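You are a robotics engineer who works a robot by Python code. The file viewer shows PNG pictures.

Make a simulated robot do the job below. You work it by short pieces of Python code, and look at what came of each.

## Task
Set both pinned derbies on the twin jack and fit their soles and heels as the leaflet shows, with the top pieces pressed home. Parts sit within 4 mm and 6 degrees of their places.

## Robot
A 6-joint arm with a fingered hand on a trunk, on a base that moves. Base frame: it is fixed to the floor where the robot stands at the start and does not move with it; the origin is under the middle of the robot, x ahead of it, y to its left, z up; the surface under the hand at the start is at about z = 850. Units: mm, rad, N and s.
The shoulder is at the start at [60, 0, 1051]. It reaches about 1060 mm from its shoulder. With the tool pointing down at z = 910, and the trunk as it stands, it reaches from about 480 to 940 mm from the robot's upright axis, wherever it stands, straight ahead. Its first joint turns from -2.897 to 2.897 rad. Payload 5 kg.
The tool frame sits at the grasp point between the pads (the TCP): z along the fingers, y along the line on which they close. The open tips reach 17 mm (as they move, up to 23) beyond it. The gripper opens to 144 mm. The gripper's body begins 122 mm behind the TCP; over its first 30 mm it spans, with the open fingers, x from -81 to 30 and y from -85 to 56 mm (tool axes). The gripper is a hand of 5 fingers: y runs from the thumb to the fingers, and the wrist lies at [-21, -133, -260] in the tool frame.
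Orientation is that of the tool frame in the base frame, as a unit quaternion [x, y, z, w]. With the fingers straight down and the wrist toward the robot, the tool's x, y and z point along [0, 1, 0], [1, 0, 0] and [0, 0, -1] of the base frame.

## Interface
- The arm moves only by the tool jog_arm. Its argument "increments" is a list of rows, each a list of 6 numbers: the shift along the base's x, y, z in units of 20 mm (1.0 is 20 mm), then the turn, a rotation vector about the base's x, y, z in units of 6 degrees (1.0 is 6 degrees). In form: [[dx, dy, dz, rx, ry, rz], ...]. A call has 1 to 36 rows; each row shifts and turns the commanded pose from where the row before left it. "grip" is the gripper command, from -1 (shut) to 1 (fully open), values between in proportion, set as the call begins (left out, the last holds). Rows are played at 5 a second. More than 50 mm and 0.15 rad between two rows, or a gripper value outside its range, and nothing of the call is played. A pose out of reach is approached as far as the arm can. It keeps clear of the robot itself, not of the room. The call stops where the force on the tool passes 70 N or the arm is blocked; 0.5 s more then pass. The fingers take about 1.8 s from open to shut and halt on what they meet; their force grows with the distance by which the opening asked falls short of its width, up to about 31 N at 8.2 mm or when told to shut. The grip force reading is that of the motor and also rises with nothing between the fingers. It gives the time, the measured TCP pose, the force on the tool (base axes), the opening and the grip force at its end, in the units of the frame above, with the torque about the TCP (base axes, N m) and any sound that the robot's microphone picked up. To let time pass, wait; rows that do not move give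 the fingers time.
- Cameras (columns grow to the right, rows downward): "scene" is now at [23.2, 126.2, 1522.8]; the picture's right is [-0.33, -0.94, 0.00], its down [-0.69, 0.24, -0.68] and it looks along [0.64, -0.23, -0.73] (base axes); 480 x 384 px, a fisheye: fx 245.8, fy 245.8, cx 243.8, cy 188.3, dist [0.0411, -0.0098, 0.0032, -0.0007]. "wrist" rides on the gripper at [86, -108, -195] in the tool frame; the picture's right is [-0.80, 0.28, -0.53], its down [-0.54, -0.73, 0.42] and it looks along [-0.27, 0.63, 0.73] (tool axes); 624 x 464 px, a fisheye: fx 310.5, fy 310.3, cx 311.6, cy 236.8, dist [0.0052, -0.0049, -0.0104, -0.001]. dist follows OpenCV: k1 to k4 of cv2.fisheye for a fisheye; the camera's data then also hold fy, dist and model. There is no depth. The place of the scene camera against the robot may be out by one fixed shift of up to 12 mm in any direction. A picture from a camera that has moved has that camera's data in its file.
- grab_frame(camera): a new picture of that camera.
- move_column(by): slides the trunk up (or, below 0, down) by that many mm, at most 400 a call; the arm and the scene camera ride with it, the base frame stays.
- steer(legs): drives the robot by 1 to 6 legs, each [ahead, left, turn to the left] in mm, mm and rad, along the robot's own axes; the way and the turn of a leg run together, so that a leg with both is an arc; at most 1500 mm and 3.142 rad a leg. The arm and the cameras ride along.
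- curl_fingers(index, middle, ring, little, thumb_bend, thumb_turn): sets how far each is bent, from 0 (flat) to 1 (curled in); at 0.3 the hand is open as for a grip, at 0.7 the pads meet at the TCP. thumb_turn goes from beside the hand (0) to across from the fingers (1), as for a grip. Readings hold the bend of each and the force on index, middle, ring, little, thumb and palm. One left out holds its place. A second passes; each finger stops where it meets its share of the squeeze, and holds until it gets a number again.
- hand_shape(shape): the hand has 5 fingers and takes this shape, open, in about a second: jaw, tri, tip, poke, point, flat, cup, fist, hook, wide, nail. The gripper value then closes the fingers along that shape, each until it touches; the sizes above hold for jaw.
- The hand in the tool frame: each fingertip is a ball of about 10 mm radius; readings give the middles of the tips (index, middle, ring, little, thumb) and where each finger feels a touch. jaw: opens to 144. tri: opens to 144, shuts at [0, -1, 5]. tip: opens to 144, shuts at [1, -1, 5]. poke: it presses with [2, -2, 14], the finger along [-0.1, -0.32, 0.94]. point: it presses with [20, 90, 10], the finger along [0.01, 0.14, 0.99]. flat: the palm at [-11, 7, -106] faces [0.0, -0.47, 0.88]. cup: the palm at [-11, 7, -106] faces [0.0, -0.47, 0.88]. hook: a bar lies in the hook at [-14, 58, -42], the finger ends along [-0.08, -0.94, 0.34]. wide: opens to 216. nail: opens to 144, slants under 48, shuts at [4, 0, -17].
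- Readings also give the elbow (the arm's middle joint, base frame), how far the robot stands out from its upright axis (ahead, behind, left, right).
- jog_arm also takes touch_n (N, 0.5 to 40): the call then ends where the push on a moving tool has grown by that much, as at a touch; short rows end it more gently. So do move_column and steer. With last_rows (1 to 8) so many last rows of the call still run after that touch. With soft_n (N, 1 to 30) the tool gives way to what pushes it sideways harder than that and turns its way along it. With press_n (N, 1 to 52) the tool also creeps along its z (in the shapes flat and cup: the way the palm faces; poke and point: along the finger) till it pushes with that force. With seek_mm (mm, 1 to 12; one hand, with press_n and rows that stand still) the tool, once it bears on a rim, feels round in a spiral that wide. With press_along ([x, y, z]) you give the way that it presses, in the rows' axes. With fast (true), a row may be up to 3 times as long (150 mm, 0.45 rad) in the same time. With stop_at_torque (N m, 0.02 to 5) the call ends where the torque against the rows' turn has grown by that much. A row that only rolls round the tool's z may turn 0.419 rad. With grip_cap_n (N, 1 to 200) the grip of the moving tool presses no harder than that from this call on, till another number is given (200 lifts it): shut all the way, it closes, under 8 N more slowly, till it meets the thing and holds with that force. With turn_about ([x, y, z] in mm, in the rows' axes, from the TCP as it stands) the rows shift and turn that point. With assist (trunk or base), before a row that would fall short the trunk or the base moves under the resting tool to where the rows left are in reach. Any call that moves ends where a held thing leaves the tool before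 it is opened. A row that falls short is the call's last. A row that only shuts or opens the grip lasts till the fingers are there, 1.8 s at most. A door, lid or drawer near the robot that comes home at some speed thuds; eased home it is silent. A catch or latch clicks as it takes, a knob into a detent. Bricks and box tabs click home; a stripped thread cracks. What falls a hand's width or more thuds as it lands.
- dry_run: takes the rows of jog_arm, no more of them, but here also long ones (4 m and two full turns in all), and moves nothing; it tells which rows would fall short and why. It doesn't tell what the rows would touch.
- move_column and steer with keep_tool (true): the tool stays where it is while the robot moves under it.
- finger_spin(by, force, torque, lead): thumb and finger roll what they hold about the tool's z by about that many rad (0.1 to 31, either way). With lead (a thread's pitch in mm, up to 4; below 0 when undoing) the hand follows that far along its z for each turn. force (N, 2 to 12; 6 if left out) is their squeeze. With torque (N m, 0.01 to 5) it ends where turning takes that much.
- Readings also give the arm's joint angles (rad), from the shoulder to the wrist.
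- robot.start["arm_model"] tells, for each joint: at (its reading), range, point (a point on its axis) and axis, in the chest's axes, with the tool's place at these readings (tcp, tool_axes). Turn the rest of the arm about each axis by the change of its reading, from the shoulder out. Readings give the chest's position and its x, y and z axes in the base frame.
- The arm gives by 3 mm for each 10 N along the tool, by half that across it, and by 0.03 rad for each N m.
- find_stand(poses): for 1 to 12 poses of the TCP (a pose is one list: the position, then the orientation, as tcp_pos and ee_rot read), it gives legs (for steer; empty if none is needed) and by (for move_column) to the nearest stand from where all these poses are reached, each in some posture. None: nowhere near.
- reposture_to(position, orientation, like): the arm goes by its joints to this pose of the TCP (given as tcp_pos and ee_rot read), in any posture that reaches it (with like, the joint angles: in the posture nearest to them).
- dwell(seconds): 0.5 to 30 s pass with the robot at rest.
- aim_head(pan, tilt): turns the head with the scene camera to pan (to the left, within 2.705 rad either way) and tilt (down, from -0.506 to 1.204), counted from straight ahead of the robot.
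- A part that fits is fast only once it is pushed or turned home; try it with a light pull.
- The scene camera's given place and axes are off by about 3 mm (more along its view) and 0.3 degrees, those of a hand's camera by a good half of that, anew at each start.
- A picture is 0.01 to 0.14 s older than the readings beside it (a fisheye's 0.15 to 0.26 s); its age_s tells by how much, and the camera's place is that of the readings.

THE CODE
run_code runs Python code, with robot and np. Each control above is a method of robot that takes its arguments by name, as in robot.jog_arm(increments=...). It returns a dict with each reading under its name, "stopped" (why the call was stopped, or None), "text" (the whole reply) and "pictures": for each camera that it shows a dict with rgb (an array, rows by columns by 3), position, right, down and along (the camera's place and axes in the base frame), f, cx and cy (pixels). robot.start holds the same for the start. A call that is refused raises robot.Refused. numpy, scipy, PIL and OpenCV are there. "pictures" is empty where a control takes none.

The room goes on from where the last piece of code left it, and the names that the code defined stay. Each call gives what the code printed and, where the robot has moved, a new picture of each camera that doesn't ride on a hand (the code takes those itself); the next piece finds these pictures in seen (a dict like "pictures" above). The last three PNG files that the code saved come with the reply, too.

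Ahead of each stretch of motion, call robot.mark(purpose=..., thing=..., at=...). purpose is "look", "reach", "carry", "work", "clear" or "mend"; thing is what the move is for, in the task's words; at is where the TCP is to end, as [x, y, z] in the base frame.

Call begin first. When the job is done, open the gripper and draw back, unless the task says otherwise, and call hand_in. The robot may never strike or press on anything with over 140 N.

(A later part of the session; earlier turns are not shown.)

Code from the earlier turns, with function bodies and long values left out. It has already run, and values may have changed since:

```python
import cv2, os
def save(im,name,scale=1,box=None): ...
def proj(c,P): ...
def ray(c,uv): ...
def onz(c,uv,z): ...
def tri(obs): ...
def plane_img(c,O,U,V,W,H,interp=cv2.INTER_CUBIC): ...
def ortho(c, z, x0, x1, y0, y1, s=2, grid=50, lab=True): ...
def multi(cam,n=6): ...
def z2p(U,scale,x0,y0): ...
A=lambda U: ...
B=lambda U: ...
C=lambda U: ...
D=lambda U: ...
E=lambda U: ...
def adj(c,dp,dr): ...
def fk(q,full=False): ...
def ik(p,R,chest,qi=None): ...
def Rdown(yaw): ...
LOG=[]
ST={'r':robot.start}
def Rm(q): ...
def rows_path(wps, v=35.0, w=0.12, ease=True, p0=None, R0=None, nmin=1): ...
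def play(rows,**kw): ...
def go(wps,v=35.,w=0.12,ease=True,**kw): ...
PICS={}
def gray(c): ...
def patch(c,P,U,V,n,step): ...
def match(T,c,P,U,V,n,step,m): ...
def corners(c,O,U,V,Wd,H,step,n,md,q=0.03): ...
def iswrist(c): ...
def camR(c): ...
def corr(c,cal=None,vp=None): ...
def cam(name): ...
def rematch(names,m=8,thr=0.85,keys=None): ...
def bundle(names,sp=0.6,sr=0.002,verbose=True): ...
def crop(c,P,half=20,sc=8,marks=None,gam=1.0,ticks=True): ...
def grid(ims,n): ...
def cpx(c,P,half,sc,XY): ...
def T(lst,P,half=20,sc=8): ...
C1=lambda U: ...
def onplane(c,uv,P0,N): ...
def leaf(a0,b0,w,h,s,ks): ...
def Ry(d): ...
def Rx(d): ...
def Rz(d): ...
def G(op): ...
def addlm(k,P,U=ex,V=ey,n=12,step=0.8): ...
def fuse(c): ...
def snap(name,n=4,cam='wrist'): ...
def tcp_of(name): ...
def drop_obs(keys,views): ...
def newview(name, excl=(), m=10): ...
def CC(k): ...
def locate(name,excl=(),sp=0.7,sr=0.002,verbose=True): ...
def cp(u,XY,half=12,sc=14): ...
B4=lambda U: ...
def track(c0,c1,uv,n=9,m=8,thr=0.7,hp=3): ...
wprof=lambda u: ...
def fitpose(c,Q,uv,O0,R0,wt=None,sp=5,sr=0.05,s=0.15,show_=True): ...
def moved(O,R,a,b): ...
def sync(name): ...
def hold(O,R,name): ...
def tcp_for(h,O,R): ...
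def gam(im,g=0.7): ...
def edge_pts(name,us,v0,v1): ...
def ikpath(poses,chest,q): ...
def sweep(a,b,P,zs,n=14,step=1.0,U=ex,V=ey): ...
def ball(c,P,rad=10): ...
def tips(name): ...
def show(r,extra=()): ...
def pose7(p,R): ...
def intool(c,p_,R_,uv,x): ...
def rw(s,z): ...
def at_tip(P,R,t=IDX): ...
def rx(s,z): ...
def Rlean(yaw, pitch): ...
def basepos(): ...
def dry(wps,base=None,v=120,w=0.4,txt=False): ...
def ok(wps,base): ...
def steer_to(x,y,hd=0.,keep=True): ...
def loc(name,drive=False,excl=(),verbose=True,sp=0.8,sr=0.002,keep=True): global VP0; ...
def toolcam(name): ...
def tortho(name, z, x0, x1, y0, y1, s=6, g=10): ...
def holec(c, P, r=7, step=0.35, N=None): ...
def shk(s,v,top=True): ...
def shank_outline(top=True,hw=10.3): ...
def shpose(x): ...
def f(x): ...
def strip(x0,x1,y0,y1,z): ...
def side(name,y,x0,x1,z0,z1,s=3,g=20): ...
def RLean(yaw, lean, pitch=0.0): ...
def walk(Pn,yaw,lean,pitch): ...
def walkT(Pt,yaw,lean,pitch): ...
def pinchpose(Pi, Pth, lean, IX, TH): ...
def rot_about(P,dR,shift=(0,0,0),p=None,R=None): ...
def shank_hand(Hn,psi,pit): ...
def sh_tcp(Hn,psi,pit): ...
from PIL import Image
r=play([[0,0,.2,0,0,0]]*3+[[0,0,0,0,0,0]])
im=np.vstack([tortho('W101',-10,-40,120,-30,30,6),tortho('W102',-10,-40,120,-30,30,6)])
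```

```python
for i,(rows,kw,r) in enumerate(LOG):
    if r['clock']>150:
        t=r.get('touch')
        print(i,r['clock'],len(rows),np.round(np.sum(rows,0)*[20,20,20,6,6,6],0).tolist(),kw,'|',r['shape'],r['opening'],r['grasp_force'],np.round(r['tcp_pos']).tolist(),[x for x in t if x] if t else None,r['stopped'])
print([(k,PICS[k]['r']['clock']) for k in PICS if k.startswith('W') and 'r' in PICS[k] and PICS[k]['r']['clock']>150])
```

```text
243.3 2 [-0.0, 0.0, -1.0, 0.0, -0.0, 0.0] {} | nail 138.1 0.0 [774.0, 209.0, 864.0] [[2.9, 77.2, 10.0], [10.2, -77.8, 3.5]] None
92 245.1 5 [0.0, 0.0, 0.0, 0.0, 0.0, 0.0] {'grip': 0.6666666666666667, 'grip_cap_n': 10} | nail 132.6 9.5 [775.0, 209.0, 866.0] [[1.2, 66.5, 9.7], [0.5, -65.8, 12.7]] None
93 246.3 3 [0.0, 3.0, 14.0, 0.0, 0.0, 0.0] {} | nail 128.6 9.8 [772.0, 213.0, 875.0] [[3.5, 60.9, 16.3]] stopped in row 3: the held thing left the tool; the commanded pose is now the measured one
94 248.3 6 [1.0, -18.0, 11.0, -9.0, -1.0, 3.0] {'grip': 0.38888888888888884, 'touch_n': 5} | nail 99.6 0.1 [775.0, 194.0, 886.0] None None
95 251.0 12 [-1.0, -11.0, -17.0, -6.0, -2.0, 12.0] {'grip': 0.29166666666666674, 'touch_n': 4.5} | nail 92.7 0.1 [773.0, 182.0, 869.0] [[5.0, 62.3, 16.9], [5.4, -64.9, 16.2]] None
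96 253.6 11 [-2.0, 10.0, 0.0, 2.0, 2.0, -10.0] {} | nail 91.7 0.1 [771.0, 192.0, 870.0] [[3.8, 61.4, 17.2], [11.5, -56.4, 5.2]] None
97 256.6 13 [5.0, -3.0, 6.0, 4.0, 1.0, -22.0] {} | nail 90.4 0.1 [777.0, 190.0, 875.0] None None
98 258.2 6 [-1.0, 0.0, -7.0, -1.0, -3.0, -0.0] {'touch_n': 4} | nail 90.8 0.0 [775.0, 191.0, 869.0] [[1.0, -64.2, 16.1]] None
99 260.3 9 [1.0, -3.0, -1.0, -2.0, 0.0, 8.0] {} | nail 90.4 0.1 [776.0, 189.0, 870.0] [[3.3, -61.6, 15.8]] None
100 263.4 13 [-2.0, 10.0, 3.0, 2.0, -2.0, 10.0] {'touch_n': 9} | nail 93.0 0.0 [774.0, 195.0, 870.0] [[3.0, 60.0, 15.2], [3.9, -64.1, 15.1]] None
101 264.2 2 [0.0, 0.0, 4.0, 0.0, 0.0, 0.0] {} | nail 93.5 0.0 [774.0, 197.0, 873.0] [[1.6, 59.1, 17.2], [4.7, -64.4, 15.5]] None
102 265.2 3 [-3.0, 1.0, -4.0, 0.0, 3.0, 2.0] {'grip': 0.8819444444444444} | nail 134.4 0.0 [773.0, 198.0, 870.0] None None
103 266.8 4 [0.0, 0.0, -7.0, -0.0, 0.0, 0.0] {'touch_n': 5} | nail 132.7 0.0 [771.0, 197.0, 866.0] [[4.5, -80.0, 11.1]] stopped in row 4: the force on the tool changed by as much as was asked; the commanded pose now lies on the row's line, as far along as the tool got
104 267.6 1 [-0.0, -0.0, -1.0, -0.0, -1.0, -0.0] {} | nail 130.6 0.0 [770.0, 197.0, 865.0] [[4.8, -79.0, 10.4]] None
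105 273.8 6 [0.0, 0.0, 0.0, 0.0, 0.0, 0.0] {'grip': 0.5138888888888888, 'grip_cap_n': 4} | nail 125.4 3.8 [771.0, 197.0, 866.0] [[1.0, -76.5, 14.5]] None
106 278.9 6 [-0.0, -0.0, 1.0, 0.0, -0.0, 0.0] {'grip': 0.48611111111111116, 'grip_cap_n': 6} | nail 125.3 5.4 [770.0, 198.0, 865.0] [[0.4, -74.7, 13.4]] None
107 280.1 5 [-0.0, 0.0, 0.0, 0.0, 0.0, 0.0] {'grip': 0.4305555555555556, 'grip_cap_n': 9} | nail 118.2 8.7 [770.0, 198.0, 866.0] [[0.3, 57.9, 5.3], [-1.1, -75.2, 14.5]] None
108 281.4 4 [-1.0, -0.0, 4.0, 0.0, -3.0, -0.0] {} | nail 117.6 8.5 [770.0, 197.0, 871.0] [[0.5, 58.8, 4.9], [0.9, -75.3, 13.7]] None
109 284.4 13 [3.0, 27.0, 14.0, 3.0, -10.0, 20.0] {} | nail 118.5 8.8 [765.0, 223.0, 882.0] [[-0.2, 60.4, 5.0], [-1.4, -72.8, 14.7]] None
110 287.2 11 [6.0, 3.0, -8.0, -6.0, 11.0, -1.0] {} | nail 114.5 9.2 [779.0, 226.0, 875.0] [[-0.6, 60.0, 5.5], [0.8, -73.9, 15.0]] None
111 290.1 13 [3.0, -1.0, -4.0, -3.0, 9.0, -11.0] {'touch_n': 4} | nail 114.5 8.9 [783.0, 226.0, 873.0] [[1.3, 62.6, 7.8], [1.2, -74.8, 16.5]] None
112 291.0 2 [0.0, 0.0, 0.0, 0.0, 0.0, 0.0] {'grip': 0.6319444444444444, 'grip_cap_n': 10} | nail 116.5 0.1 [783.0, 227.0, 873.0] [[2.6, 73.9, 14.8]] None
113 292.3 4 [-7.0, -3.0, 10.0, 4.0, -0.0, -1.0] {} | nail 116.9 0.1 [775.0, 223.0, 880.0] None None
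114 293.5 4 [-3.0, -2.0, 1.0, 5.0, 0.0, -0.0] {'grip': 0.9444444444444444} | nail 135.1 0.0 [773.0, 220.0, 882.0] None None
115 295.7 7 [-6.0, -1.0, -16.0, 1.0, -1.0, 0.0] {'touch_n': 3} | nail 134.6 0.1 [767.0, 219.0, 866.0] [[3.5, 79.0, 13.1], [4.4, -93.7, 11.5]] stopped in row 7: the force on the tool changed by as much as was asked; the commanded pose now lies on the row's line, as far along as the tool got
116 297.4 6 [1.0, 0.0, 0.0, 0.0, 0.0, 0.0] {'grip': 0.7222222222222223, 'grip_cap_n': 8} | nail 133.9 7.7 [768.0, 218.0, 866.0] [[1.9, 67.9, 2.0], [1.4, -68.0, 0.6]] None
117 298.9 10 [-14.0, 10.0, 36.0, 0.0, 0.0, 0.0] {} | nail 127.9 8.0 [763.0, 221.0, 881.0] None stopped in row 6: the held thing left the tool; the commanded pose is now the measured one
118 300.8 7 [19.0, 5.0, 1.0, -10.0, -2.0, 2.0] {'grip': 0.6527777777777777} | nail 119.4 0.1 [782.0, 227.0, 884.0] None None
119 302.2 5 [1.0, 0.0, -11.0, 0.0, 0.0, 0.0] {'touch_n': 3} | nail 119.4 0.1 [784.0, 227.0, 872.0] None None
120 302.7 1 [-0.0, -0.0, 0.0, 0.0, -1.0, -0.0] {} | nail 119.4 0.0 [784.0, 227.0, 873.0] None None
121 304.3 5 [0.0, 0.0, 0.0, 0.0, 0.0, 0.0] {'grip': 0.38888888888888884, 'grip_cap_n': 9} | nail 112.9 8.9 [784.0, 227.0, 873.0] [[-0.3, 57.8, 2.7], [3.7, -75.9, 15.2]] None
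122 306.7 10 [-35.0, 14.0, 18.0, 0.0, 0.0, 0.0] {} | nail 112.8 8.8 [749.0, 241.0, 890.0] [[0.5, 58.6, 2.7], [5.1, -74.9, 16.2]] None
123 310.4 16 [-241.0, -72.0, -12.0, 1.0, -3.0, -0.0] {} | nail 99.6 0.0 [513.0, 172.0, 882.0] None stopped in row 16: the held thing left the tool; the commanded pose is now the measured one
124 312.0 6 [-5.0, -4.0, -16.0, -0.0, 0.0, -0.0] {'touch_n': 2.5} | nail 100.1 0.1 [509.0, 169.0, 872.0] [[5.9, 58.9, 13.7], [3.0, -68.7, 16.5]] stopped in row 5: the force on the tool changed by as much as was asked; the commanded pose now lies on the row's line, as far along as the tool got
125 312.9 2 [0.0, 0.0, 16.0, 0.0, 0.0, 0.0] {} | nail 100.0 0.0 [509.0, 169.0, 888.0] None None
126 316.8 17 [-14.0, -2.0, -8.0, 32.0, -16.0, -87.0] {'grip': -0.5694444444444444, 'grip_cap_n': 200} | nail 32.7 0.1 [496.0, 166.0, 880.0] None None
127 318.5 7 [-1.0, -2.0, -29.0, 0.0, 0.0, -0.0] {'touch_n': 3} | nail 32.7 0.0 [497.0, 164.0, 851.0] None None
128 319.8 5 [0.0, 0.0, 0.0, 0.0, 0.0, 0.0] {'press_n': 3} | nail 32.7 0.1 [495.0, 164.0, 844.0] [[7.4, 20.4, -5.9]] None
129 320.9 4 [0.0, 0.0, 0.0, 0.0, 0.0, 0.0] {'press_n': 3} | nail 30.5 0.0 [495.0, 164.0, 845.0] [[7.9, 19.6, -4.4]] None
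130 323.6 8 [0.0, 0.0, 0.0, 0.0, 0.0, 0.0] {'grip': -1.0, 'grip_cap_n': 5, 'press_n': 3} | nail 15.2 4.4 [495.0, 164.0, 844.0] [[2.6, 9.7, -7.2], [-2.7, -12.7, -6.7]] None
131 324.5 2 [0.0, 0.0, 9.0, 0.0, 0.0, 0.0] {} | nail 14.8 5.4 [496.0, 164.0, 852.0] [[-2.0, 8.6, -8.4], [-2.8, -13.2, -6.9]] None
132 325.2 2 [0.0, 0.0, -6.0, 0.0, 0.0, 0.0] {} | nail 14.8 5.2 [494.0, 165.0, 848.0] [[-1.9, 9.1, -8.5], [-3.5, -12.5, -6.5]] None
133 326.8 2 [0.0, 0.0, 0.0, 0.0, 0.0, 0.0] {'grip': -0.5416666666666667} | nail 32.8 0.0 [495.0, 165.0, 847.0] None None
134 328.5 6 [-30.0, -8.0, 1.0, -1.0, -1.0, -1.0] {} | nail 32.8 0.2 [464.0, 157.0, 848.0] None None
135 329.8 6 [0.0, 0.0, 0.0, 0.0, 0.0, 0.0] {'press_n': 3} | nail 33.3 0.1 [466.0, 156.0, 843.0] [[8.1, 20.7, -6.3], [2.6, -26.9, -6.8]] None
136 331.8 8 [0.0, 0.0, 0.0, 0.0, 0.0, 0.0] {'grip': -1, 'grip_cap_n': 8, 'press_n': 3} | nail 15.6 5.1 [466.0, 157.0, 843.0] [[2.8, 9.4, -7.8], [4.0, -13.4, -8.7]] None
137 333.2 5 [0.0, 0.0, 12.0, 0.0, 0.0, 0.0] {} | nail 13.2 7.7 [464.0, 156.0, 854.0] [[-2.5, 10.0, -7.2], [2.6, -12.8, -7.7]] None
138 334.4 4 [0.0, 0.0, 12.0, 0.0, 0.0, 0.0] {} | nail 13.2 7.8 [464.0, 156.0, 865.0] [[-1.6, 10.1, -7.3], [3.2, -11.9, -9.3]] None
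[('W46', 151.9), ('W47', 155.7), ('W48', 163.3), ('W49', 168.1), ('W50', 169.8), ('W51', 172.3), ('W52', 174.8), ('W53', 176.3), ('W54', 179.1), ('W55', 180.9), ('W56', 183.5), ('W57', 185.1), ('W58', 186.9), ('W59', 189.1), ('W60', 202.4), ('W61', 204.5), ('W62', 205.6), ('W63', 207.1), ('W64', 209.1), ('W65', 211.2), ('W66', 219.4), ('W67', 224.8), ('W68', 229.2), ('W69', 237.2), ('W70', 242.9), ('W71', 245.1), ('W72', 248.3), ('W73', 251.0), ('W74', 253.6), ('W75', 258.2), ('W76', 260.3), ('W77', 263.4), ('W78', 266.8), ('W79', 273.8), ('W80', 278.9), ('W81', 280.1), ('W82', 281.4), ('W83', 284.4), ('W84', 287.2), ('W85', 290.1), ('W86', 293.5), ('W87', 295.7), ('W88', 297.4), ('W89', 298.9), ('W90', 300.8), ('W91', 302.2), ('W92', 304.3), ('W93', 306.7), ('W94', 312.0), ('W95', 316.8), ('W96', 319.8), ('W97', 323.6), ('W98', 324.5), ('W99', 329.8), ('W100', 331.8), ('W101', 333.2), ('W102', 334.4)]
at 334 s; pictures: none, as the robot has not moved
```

```python
for i,(rows,kw,r) in enumerate(LOG):
    if 145<r['clock']<215:
        t=r.get('touch')
        print(i,r['clock'],len(rows),np.round(np.sum(rows,0)*[20,20,20,6,6,6],0).tolist(),kw,'|',r['shape'],r['opening'],r['grasp_force'],np.round(r['tcp_pos']).tolist(),[x for x in t if x] if t else None,(r['stopped'] or '')[:30])
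ims=[cv2.resize(PICS[k]['rgb'],None,fx=1,fy=1) for k in ['W54','W57','W59','W62']]
Image.fromarray(np.vstack([np.hstack(ims[:2]),np.hstack(ims[2:])])).save('a.png')
```

```text
56 145.9 3 [1.0, 1.0, -17.0, 0.0, 0.0, 0.0] {'grip': -0.6944444444444444} | nail 19.9 0.0 [726.0, -324.0, 853.0] None 
57 147.0 8 [0.0, 0.0, -10.0, 0.0, 0.0, 0.0] {'touch_n': 2.5} | nail 21.6 0.1 [726.0, -324.0, 852.0] [[7.5, 27.1, -5.5]] stopped in row 3: the force on
58 148.7 7 [0.0, -1.0, -5.0, 0.0, 0.0, 0.0] {'grip': -0.7847222222222222, 'grip_cap_n': 7} | nail 15.3 0.0 [726.0, -325.0, 847.0] [[2.8, 28.0, -9.6]] 
59 149.8 4 [0.0, -2.0, -3.0, 0.0, 0.0, 0.0] {} | nail 15.7 0.1 [725.0, -327.0, 849.0] [[2.8, 28.9, -9.9]] 
60 151.9 5 [0.0, 0.0, -1.0, 0.0, 0.0, 0.0] {'grip': -1, 'grip_cap_n': 7} | nail 0.3 6.8 [727.0, -325.0, 847.0] [[3.1, 32.0, -13.6]] 
61 153.8 7 [14.0, -1.0, 53.0, -0.0, 0.0, -40.0] {} | nail 0.3 7.3 [740.0, -327.0, 897.0] None 
62 155.7 7 [28.0, 7.0, -10.0, 0.0, 0.0, -46.0] {'grip': 0.9583333333333333, 'grip_cap_n': 200} | nail 132.3 0.1 [768.0, -321.0, 886.0] None 
63 160.6 3 [1.0, 1.0, -13.0, -0.0, -0.0, 0.0] {} | nail 132.3 0.1 [768.0, -320.0, 873.0] None 
64 163.3 11 [6.0, 0.0, -4.0, 0.0, 0.0, 0.0] {} | nail 132.3 0.0 [776.0, -320.0, 868.0] None 
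65 166.4 2 [0.0, 0.0, 14.0, 0.0, 0.0, 0.0] {} | nail 132.3 0.1 [777.0, -319.0, 884.0] None 
66 168.1 5 [-8.0, -12.0, 0.0, 0.0, 0.0, -13.0] {'grip': 0.20833333333333326} | nail 81.6 0.1 [768.0, -333.0, 883.0] None 
67 169.8 6 [-3.0, 0.0, -14.0, -0.0, 0.0, 2.0] {'touch_n': 3.0} | nail 85.8 0.1 [766.0, -331.0, 871.0] [[5.6, -60.8, 16.8]] 
68 172.3 10 [-0.0, 10.0, -1.0, -0.0, -0.0, 10.0] {} | nail 75.7 8.9 [764.0, -323.0, 871.0] [[9.1, 44.1, 3.4], [0.6, -55.7, 16.7]] 
69 174.8 10 [-1.0, 2.0, 22.0, 1.0, -3.0, 24.0] {'grip': 0.25} | nail 89.9 0.0 [764.0, -319.0, 890.0] None 
70 176.3 6 [9.0, -0.0, -15.0, -1.0, 1.0, -2.0] {'touch_n': 4.0} | nail 90.1 0.1 [773.0, -321.0, 877.0] [[3.4, 60.7, 17.5]] 
71 179.1 11 [-5.0, 11.0, -1.0, -0.0, 0.0, -13.0] {} | nail 87.0 0.7 [769.0, -309.0, 877.0] [[3.4, 57.0, 16.8]] 
72 180.9 7 [-1.0, 8.0, 0.0, 0.0, -0.0, -6.0] {} | nail 89.0 1.4 [768.0, -302.0, 877.0] [[3.7, 57.1, 17.1]] 
73 181.9 3 [-1.0, -1.0, 12.0, -0.0, 4.0, -1.0] {} | nail 91.1 0.1 [766.0, -302.0, 888.0] None 
74 183.5 7 [-1.0, 8.0, -4.0, -0.0, 1.0, -12.0] {'grip': 0.9861111111111112} | nail 139.3 0.1 [765.0, -294.0, 884.0] None 
75 185.1 5 [2.0, -0.0, -16.0, 0.0, 0.0, 0.0] {'touch_n': 3} | nail 138.1 0.0 [766.0, -294.0, 867.0] [[-0.6, 80.6, 13.2], [2.0, -93.9, 11.3]] 
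76 186.9 7 [4.0, 0.0, 1.0, -0.0, 0.0, -0.0] {'grip': 0.6666666666666667, 'grip_cap_n': 10} | nail 129.4 10.2 [769.0, -294.0, 868.0] [[-0.7, 67.7, 3.7], [0.6, -68.6, 3.3]] 
77 189.1 9 [-12.0, -2.0, 32.0, 0.0, 0.0, 0.0] {} | nail 128.9 9.7 [758.0, -297.0, 900.0] [[0.7, 68.4, 4.5], [0.1, -67.9, 3.0]] 
78 192.9 13 [-198.0, 166.0, 156.0, 0.0, -3.0, 4.0] {} | nail 129.9 10.1 [558.0, -132.0, 1056.0] [[0.9, 68.1, 4.6], [0.9, -67.1, 4.0]] 
79 204.5 6 [-139.0, 38.0, -8.0, -0.0, -0.0, 0.0] {} | nail 128.4 9.7 [424.0, -99.0, 1049.0] [[1.5, 68.5, 4.7], [1.6, -67.1, 4.3]] 
80 205.6 3 [-45.0, 2.0, -9.0, 0.0, -4.0, 0.0] {} | nail 128.4 10.1 [379.0, -96.0, 1043.0] [[0.9, 67.8, 5.8], [0.8, -66.8, 4.3]] 
81 207.1 6 [-27.0, -2.0, -14.0, 0.0, 1.0, 0.0] {} | nail 128.4 9.9 [352.0, -100.0, 1027.0] [[0.5, 68.9, 5.3], [1.0, -67.1, 4.0]] 
82 209.1 13 [1.0, -1.0, -26.0, -0.0, 0.0, -0.0] {'touch_n': 2.0} | nail 128.4 10.1 [354.0, -98.0, 1019.0] [[1.4, 69.1, 4.8], [-0.1, -66.0, 3.2]] stopped in row 7: the force on
83 211.2 9 [0.0, 0.0, -17.0, 0.0, 0.0, 0.0] {'touch_n': 4.0} | nail 128.4 9.7 [353.0, -97.0, 1004.0] [[1.9, 68.8, 5.1], [-0.3, -65.9, 4.3]] 
84 211.9 1 [0.0, 0.0, -2.0, 0.0, 0.0, 0.0] {'touch_n': 4.0} | nail 128.4 9.9 [355.0, -99.0, 1000.0] [[0.9, 68.9, 4.6], [-0.5, -66.1, 4.1]]
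at 334 s; pictures: a.png
```

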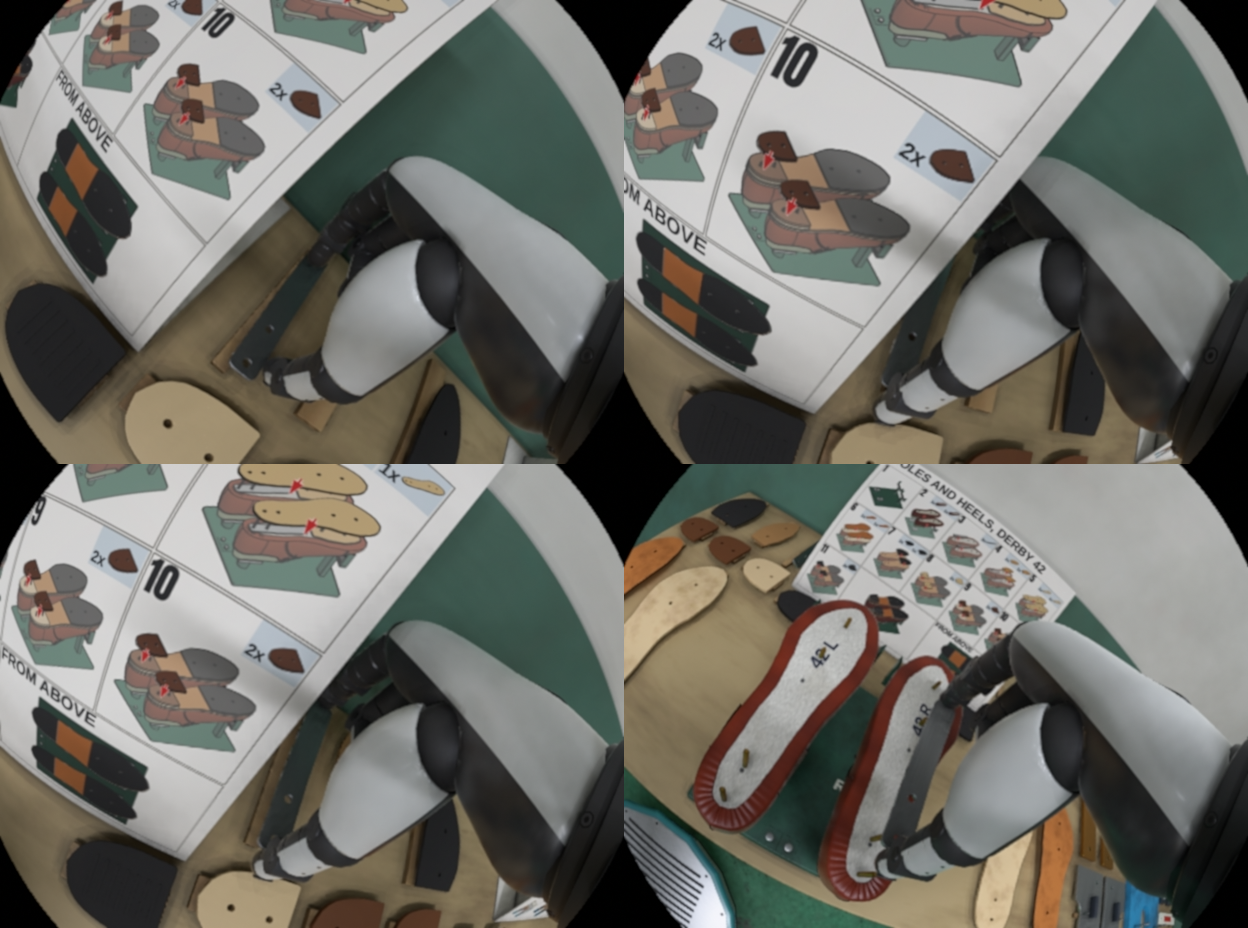

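```python
D_=[]
for rows,kw,r in LOG:
    D_.append([r['bend'][1]]+list(r['fingertips'][1])+[r['shape']=='nail',r['bend'][0]]+list(r['fingertips'][0]))
D_=np.array(D_,float)
for nail in (0,1):
    d=D_[D_[:,4]==nail]
    for b in np.unique(d[:,0]):
        m=d[d[:,0]==b]; print(nail,b,len(m),m[:,1:4].mean(0).round(1))
print(ST['r']['text'])
for i in range(76,86): print(LOG[i][2]['wrist_force'],LOG[i][2].get('mean force'))
print(robot.start.keys())
```

```text
0 0.3 2 [-15.8  82.1   6.3]
0 0.39 2 [-16.8  66.2   5.7]
0 0.4 4 [-16.1  64.8   6.5]
0 0.46 2 [-15.5  52.7   5.6]
0 0.54 5 [-16.1  39.1   5.7]
0 0.55 5 [-15.9  37.5   5.9]
0 0.93 8 [-12.7  -5.3 -66.4]
0 0.97 1 [-13.5  -5.2 -75.3]
1 0.93 67 [-12.2  -5.2 -67. ]
1 0.94 5 [-12.2  -5.1 -68.7]
1 0.95 2 [-12.1  -5.7 -71.8]
1 0.97 3 [-12.2  -4.8 -75.5]
1 0.98 2 [-12.7  -4.2 -77.4]
1 0.99 5 [-12.4  -4.6 -80.3]
1 1.0 26 [-11.9  -2.8 -83.2]
clock: 334.4
tcp_pos: [464.3, 156.2, 865.4]
ee_rot: [0.99, 0.141, 0.001, 0.009]
wrist_force: [-0.1, -0.1, 0.0]
torque: [0.01, 0.03, 0.0]
opening: 13.2
grasp_force: 7.8
shape: nail
bend: [0.73, 1.0, 1.0, 1.0, 0.5, 1.0]
finger forces: [6.9, 0.0, 0.0, 0.1, 7.9, 0.0]
fingertips: [[3.6, 16.1, -15.0], [-12.1, -2.7, -82.9], [-34.1, -5.5, -93.6], [-52.6, -7.9, -100.1], [4.2, -18.8, -18.1]]
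touch: [[-1.6, 10.1, -7.3], -, -, -, [3.2, -11.9, -9.3]]
joint angles: [-0.152, 0.023, 0.0, 2.096, -1.121, 1.26, 1.491]
elbow: [37.4, 223.3, 1305.8]
joints allow a turn about the tool's z of: [2.618, -0.873]
trunk travel left (down, up): [-361.0, 229.0]
robot x, y, heading: [-71.0, 216.1, -0.006]
stands out: [598.0, 319.0, 319.0, 319.0]
chest position: [-67.6, 220.8, 950.6]
chest axes: [[1.0, -0.0016, -0.0007], [0.0016, 1.0, -0.0004], [0.0007, 0.0004, 1.0]]
head pan, tilt: [-0.342, 0.82]
[0.1, 0.3, 1.5] [-0.45, -0.06, 1.64]
[0.7, 1.2, -0.4] None
[-0.2, 0.2, -0.1] None
[0.0, -0.2, -1.7] None
[0.1, -0.3, 0.3] None
[0.2, 0.0, -0.6] None
[1.2, -0.7, -0.6] None
[0.7, 1.0, -0.4] None
[0.0, -0.6, -0.7] None
[0.0, 0.2, 0.3] [0.01, -0.04, 0.01]
dict_keys(['stopped', 'text', 'clock', 'tcp_pos', 'ee_rot', 'wrist_force', 'torque', 'opening', 'grasp_force', 'shape', 'bend', 'finger forces', 'fingertips', 'joint angles', 'elbow', 'trunk travel left (down, up)', 'robot x, y, heading', 'stands out', 'chest position', 'chest axes', 'head pan, tilt', 'pictures', 'arm_model'])
at 334 s; pictures: none, as the robot has not moved
```

```python
r=robot.curl_fingers(middle=0.84); ST['r']=r; LOG.append((np.zeros((1,6)),{'curl':0.84},{k:v for k,v in r.items() if k!='pictures'}))
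show(r,['bend','fingertips','touch','finger forces'])
snap('W103'); loc('W103')
im=np.vstack([tortho('W102',-10,-40,120,-30,30,6),tortho('W103',-10,-40,120,-30,30,6)])
Image.fromarray(im).save('a.png'); save(PICS['W103'],'b.png',3,(150,160,420,400))
```

```text
tcp_pos: [464.4, 156.2, 865.3] | wrist_force: [0.2, -0.8, -0.3] | torque: [-0.02, 0.02, -0.02] | opening: 21.2 | grasp_force: 7.4 | bend: [0.73, 0.98, 1.0, 1.0, 0.5, 1.0] | fingertips: [[4.5, 16.0, -15.4], [-13.2, -3.6, -77.5], [-34.1, -5.5, -93.6], [-52.6, -7.9, -100.1], [3.2, -19.8, -18.1]] | touch: [[-1.7, 9.7, -7.4], None, None, None, [2.1, -12.0, -7.5]] | finger forces: [6.9, 0.0, 0.0, 0.0, 8.2, 0.0]
W103 15 pts, med 0.27 vp [-3.2 -0.8 -0.9] [ 0.08 -0.04 -0.03] tcp [461.8 155.1 864.7] rpy [ 2.000e-02 -1.180e+00 -7.375e+01]
at 335 s; pictures: scene, a.png, b.png
```

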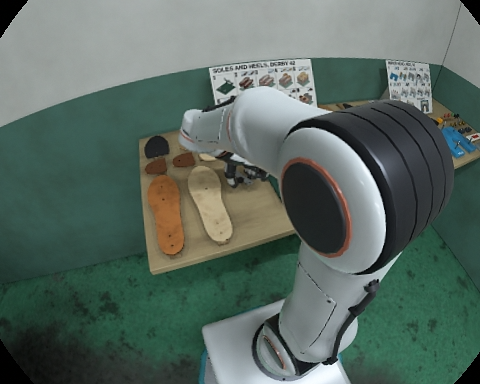

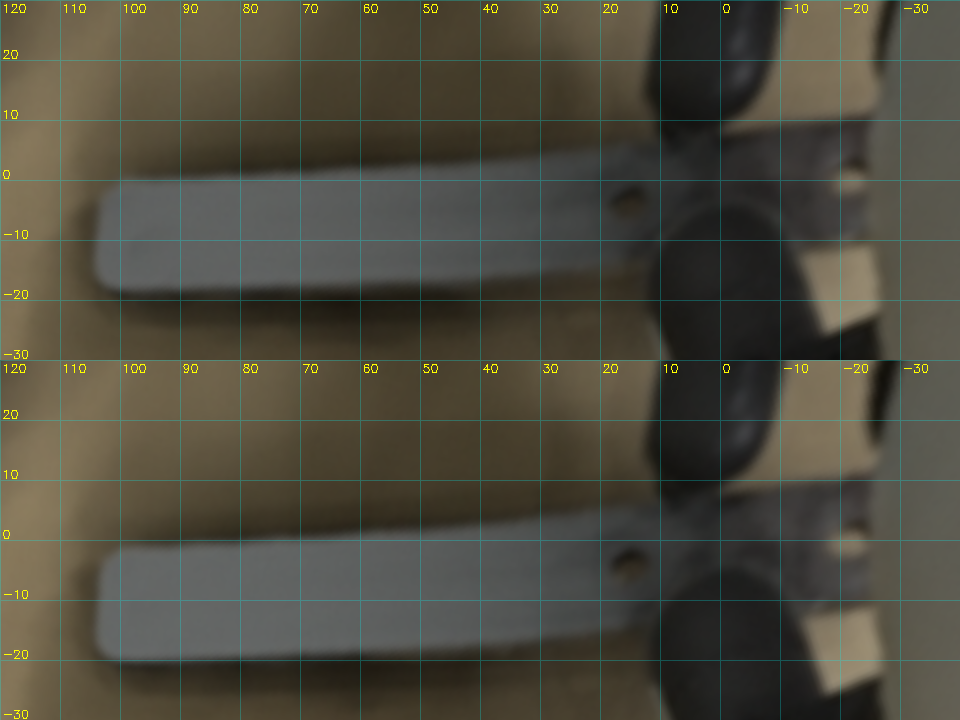

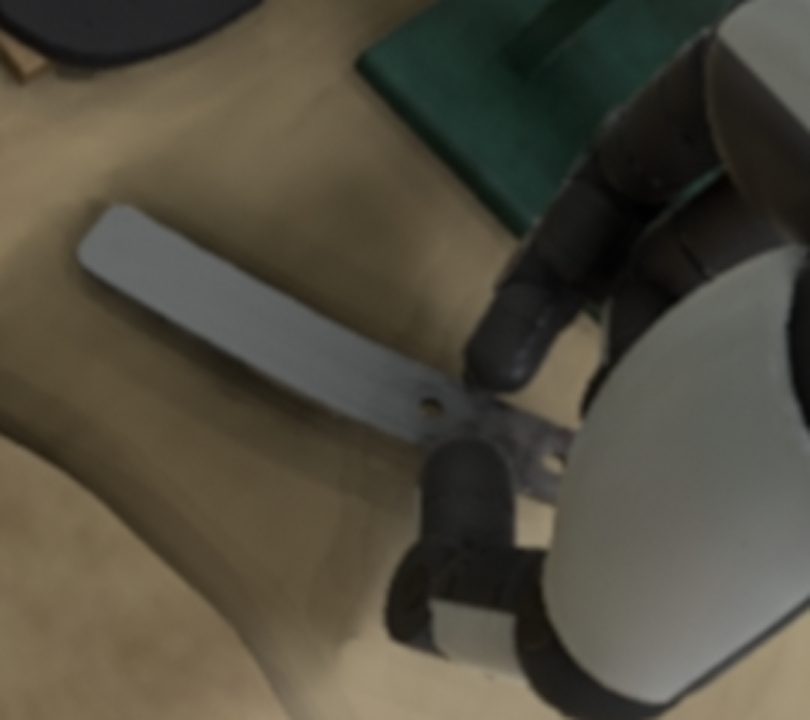

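```python
def curl(**kw):
    r=robot.curl_fingers(**kw); ST['r']=r; LOG.append((np.zeros((1,6)),{'curl':kw},{k:v for k,v in r.items() if k!='pictures'})); return r
r=curl(middle=0.77)
show(r,['bend','fingertips','touch','finger forces'])
snap('W104'); loc('W104')
im=np.vstack([tortho('W103',-10,-40,120,-30,30,6),tortho('W104',-10,-40,120,-30,30,6)])
Image.fromarray(im).save('a.png'); save(PICS['W104'],'b.png',3,(150,160,420,400))
```

```text
tcp_pos: [464.4, 156.2, 865.4] | wrist_force: [0.2, 0.0, -0.9] | torque: [-0.01, -0.03, -0.01] | opening: 21.2 | grasp_force: 7.6 | bend: [0.73, 0.95, 1.0, 1.0, 0.5, 1.0] | fingertips: [[4.5, 16.0, -15.4], [-12.9, -4.5, -71.4], [-34.1, -5.5, -93.6], [-52.6, -7.9, -100.1], [3.2, -19.8, -18.1]] | touch: [[-2.1, 9.9, -6.1], None, None, None, [2.0, -12.1, -8.3]] | finger forces: [6.9, 0.1, 0.0, 0.1, 8.1, 0.0]
W104 15 pts, med 0.26 vp [-3.2 -0.8 -0.9] [ 0.08 -0.04 -0.03] tcp [461.8 155.1 864.7] rpy [ 3.000e-02 -1.190e+00 -7.375e+01]
at 336 s; pictures: scene, a.png, b.png
```

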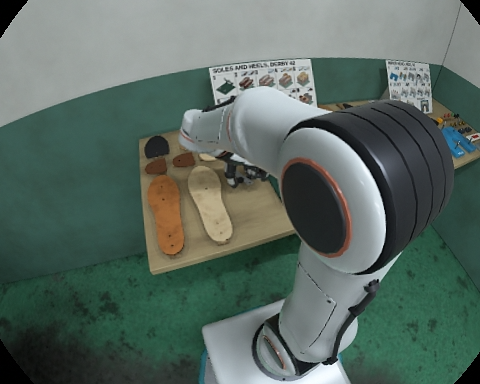

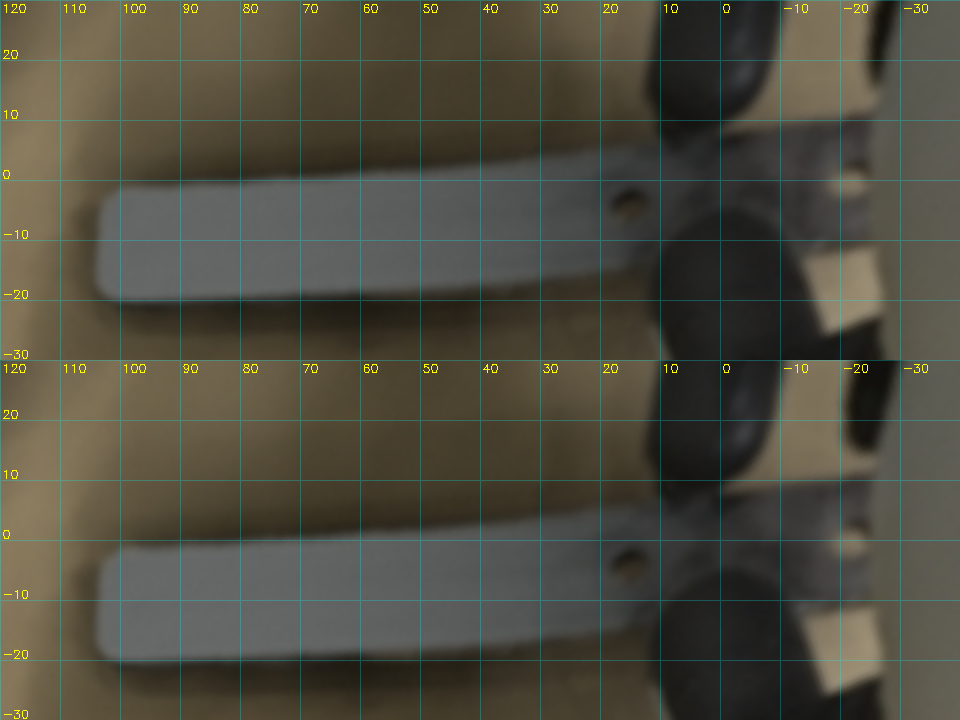

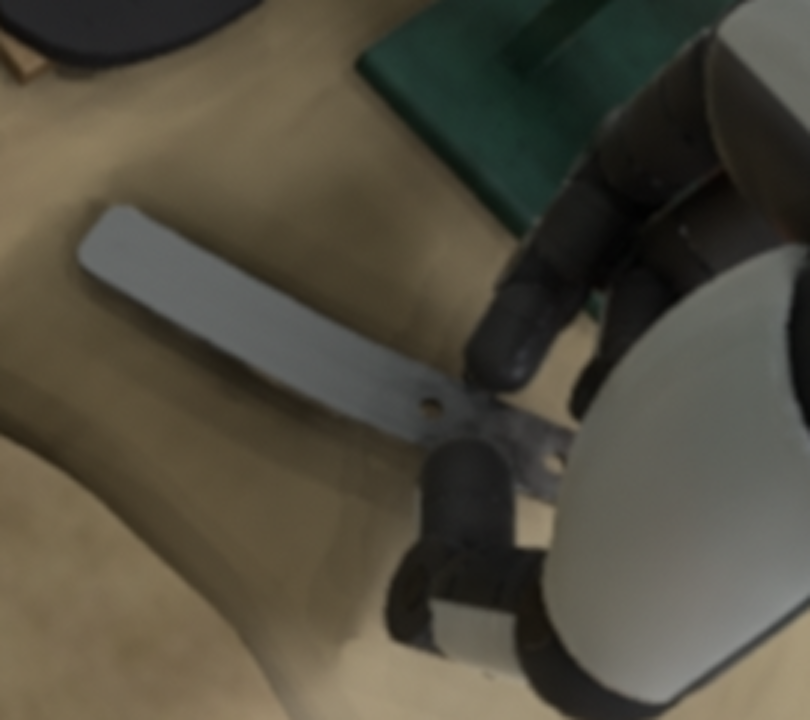

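```python
r=robot.dwell(seconds=1.0); ST['r']=r
show(r,['bend','fingertips','touch','finger forces','mean force'])
print(LOG[-1][2]['text'])
```

```text
tcp_pos: [464.4, 156.2, 865.4] | wrist_force: [-0.3, 0.8, -0.6] | torque: [0.01, 0.02, 0.02] | opening: 21.2 | grasp_force: 7.8 | bend: [0.73, 0.95, 1.0, 1.0, 0.5, 1.0] | fingertips: [[4.5, 16.0, -15.4], [-12.9, -4.3, -71.1], [-34.1, -5.5, -93.6], [-52.6, -7.9, -100.1], [3.2, -19.8, -18.1]] | touch: [[-2.4, 10.2, -7.3], None, None, None, [2.1, -11.1, -7.7]] | finger forces: [7.1, 0.1, 0.0, 0.0, 8.2, 0.0] | mean force: [0.13, 0.01, -0.61]
clock: 336.2
tcp_pos: [464.4, 156.2, 865.4]
ee_rot: [0.99, 0.141, 0.001, 0.009]
wrist_force: [0.2, 0.0, -0.9]
mean force: [0.03, 0.06, -0.48]
torque: [-0.01, -0.03, -0.01]
opening: 21.2
grasp_force: 7.6
shape: fingers
bend: [0.73, 0.95, 1.0, 1.0, 0.5, 1.0]
finger forces: [6.9, 0.1, 0.0, 0.1, 8.1, 0.0]
fingertips: [[4.5, 16.0, -15.4], [-12.9, -4.5, -71.4], [-34.1, -5.5, -93.6], [-52.6, -7.9, -100.1], [3.2, -19.8, -18.1]]
touch: [[-2.1, 9.9, -6.1], -, -, -, [2.0, -12.1, -8.3]]
joint angles: [-0.152, 0.023, 0.0, 2.096, -1.121, 1.26, 1.491]
elbow: [37.4, 223.3, 1305.8]
trunk travel left (down, up): [-361.0, 229.0]
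robot x, y, heading: [-71.0, 216.1, -0.006]
stands out: [599.0, 319.0, 319.0, 319.0]
chest position: [-67.6, 220.8, 950.6]
chest axes: [[1.0, -0.0016, -0.0007], [0.0016, 1.0, -0.0004], [0.0007, 0.0004, 1.0]]
head pan, tilt: [-0.342, 0.82]
at 337 s; pictures: scene
```

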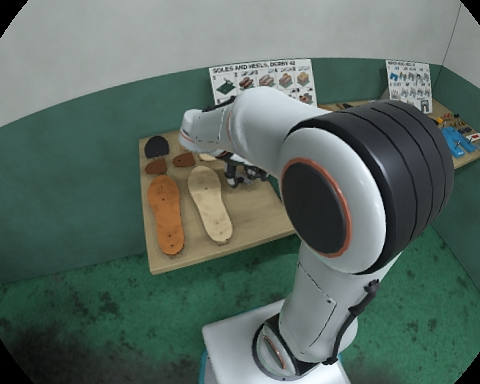

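```python
r=curl(middle=0.77)
show(r,['bend','fingertips','touch','finger forces','mean force','clock'])
```

```text
tcp_pos: [464.4, 156.2, 865.4] | wrist_force: [-0.1, 0.1, -0.9] | torque: [0.0, 0.03, 0.01] | opening: 21.2 | grasp_force: 6.9 | bend: [0.73, 0.93, 1.0, 1.0, 0.51, 1.0] | fingertips: [[3.7, 16.3, -15.3], [-13.1, -4.3, -66.8], [-34.1, -5.5, -93.6], [-52.6, -7.9, -100.1], [3.2, -19.8, -18.1]] | touch: [[-2.3, 10.0, -6.9], None, None, None, [1.8, -11.4, -8.9]] | finger forces: [6.8, 0.1, 0.0, 0.1, 8.0, 0.0] | mean force: [-0.03, -0.07, -0.52] | clock: 338.1
at 338 s; pictures: scene
```

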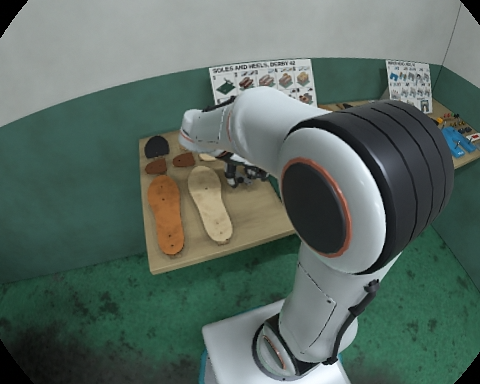

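```python
for i in range(10):
    r=curl(middle=0.74)
    print(r['clock'],r['bend'][1],r['fingertips'][1],r['finger forces'],r['touch'],r.get('mean force'),r['stopped'])
    if r['stopped'] or r['finger forces'][1]>0.4 or r['fingertips'][1][2]>-27: break
snap('W105'); loc('W105')
im=np.vstack([tortho('W104',-10,-40,120,-30,30,6),tortho('W105',-10,-40,120,-30,30,6)])
Image.fromarray(im).save('a.png'); save(PICS['W105'],'b.png',3,(150,160,420,400))
```

```text
339.0 0.91 [-13.4, -6.6, -61.2] [6.9, 0.0, 0.1, 0.0, 8.0, 0.1] [[-1.6, 10.4, -6.9], None, None, None, [2.2, -12.0, -7.5]] [0.1, -0.37, -0.63] None
339.9 0.89 [-13.4, -7.9, -58.0] [6.8, 0.0, 0.0, 0.1, 8.0, 0.0] [[-1.9, 10.6, -7.0], None, None, None, [1.7, -11.6, -8.1]] [0.3, 0.09, -0.42] None
340.8 0.88 [-12.3, -8.2, -54.1] [6.9, 0.1, 0.1, 0.0, 8.1, 0.1] [[-1.9, 10.0, -6.9], None, None, None, [2.8, -12.2, -8.0]] [0.13, -0.04, -0.61] None
341.7 0.87 [-12.8, -9.0, -49.4] [7.0, 0.1, 0.1, 0.0, 8.1, 0.0] [[-2.2, 9.6, -6.9], None, None, None, [2.2, -12.0, -7.5]] [-0.13, -0.05, -0.35] None
342.6 0.86 [-13.1, -10.3, -46.3] [7.1, 0.1, 0.0, 0.0, 8.4, 0.0] [[-1.9, 10.3, -6.6], None, None, None, [1.5, -12.5, -8.9]] [0.04, -0.29, -0.43] None
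343.5 0.85 [-12.5, -10.2, -42.2] [7.0, 0.0, 0.0, 0.0, 8.3, 0.1] [[-2.1, 9.3, -7.0], None, None, None, [2.0, -12.1, -7.6]] [0.38, 0.01, -0.25] None
344.4 0.83 [-13.4, -11.1, -36.7] [7.0, 0.0, 0.0, 0.0, 8.1, 0.0] [[-2.4, 10.0, -7.2], None, None, None, [1.8, -12.0, -8.0]] [0.19, -0.24, -0.52] None
345.3 0.82 [-14.4, -11.6, -33.7] [7.3, 0.0, 0.0, 0.0, 8.5, 0.1] [[-2.1, 10.0, -7.3], None, None, None, [2.5, -12.5, -8.0]] [-0.08, -0.09, -0.46] None
346.2 0.82 [-12.9, -11.4, -30.4] [7.3, 1.4, 0.1, 0.0, 7.6, 0.0] [[-2.2, 9.4, -6.6], [-15.5, 16.3, -17.1], None, None, [1.8, -11.6, -8.1]] [-0.04, -0.16, -0.41] None
W105 15 pts, med 0.26 vp [-3.2 -0.8 -0.9] [ 0.09 -0.06 -0.03] tcp [461.8 155.1 864.7] rpy [ 1.000e-02 -1.180e+00 -7.375e+01]
at 346 s; pictures: scene, a.png, b.png
```

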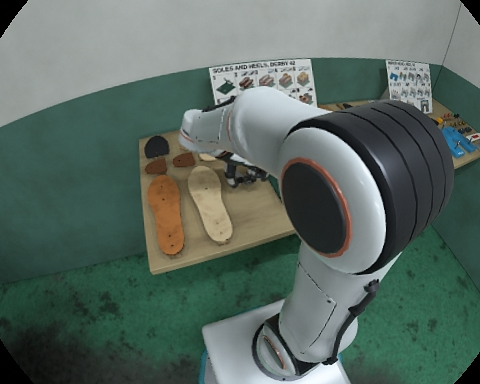

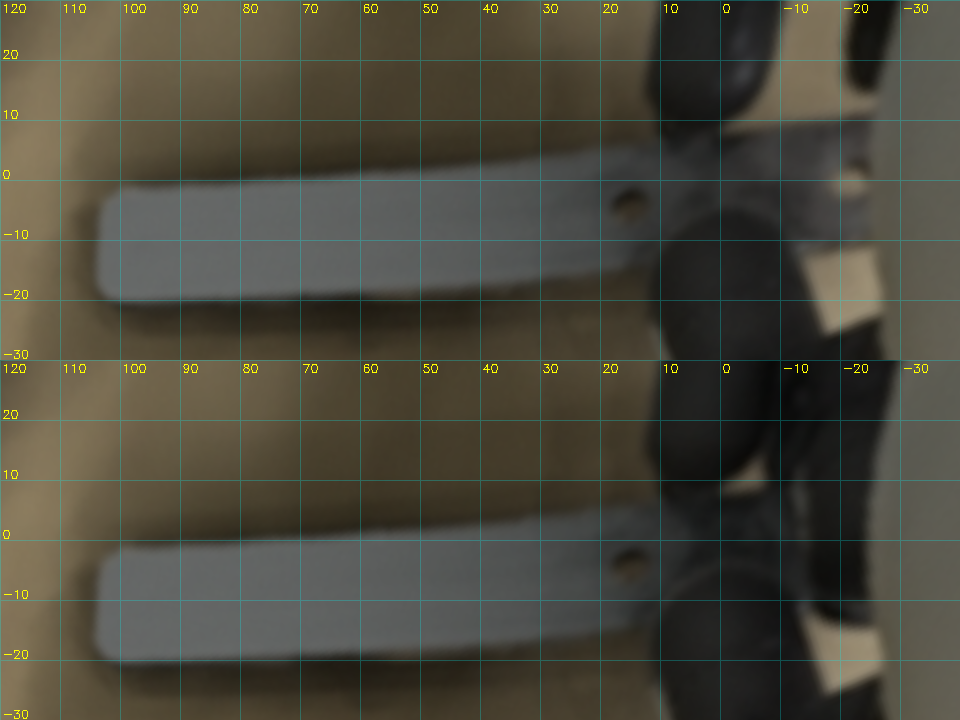

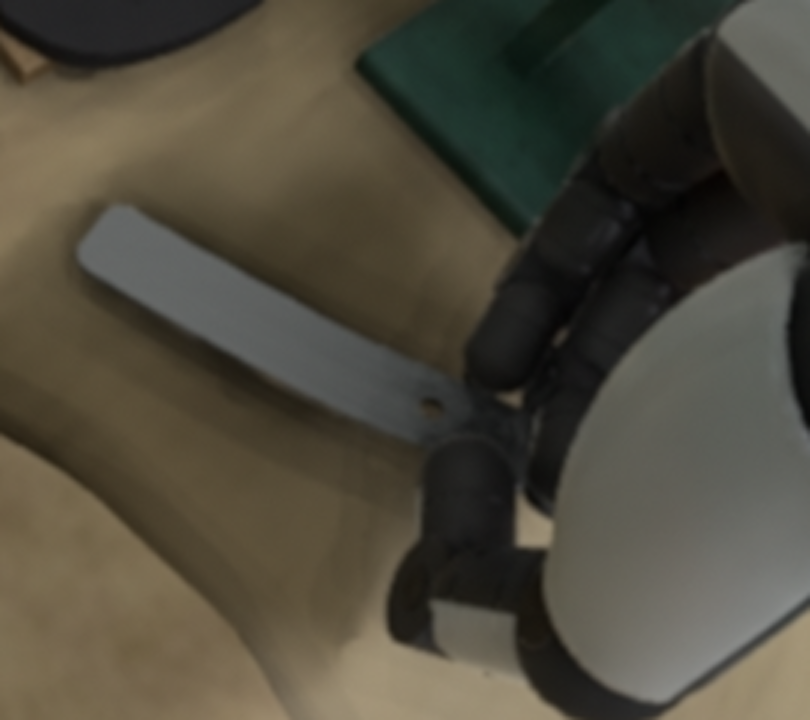

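```python
r=curl(middle=0.74)
print(r['clock'],r['bend'][1],r['fingertips'],r['finger forces'],r['touch'],r.get('mean force'),r['stopped'])
snap('W106'); loc('W106')
im=np.vstack([tortho('W105',-10,-40,120,-30,30,6),tortho('W106',-10,-40,120,-30,30,6)])
Image.fromarray(im).save('a.png'); Image.fromarray(gam(cv2.resize(PICS['W106']['rgb'][160:400,150:420],None,fx=4,fy=4,interpolation=cv2.INTER_CUBIC),0.6)).save('b.png')
```

```text
347.5 0.79 [[3.7, 16.3, -15.3], [-13.9, -5.5, -24.6], [-34.1, -5.5, -93.6], [-52.6, -7.9, -100.1], [3.2, -19.8, -18.1]] [7.3, 1.6, 0.0, 0.0, 7.5, 0.1] [[-3.0, 9.7, -7.2], [-17.0, 7.5, -12.2], None, None, [1.8, -11.9, -6.9]] [0.22, -0.06, -0.65] None
W106 15 pts, med 0.26 vp [-3.2 -0.8 -0.9] [ 0.08 -0.05 -0.03] tcp [461.8 155.1 864.7] rpy [ 1.000e-02 -1.190e+00 -7.374e+01]
at 347 s; pictures: scene, a.png, b.png
```

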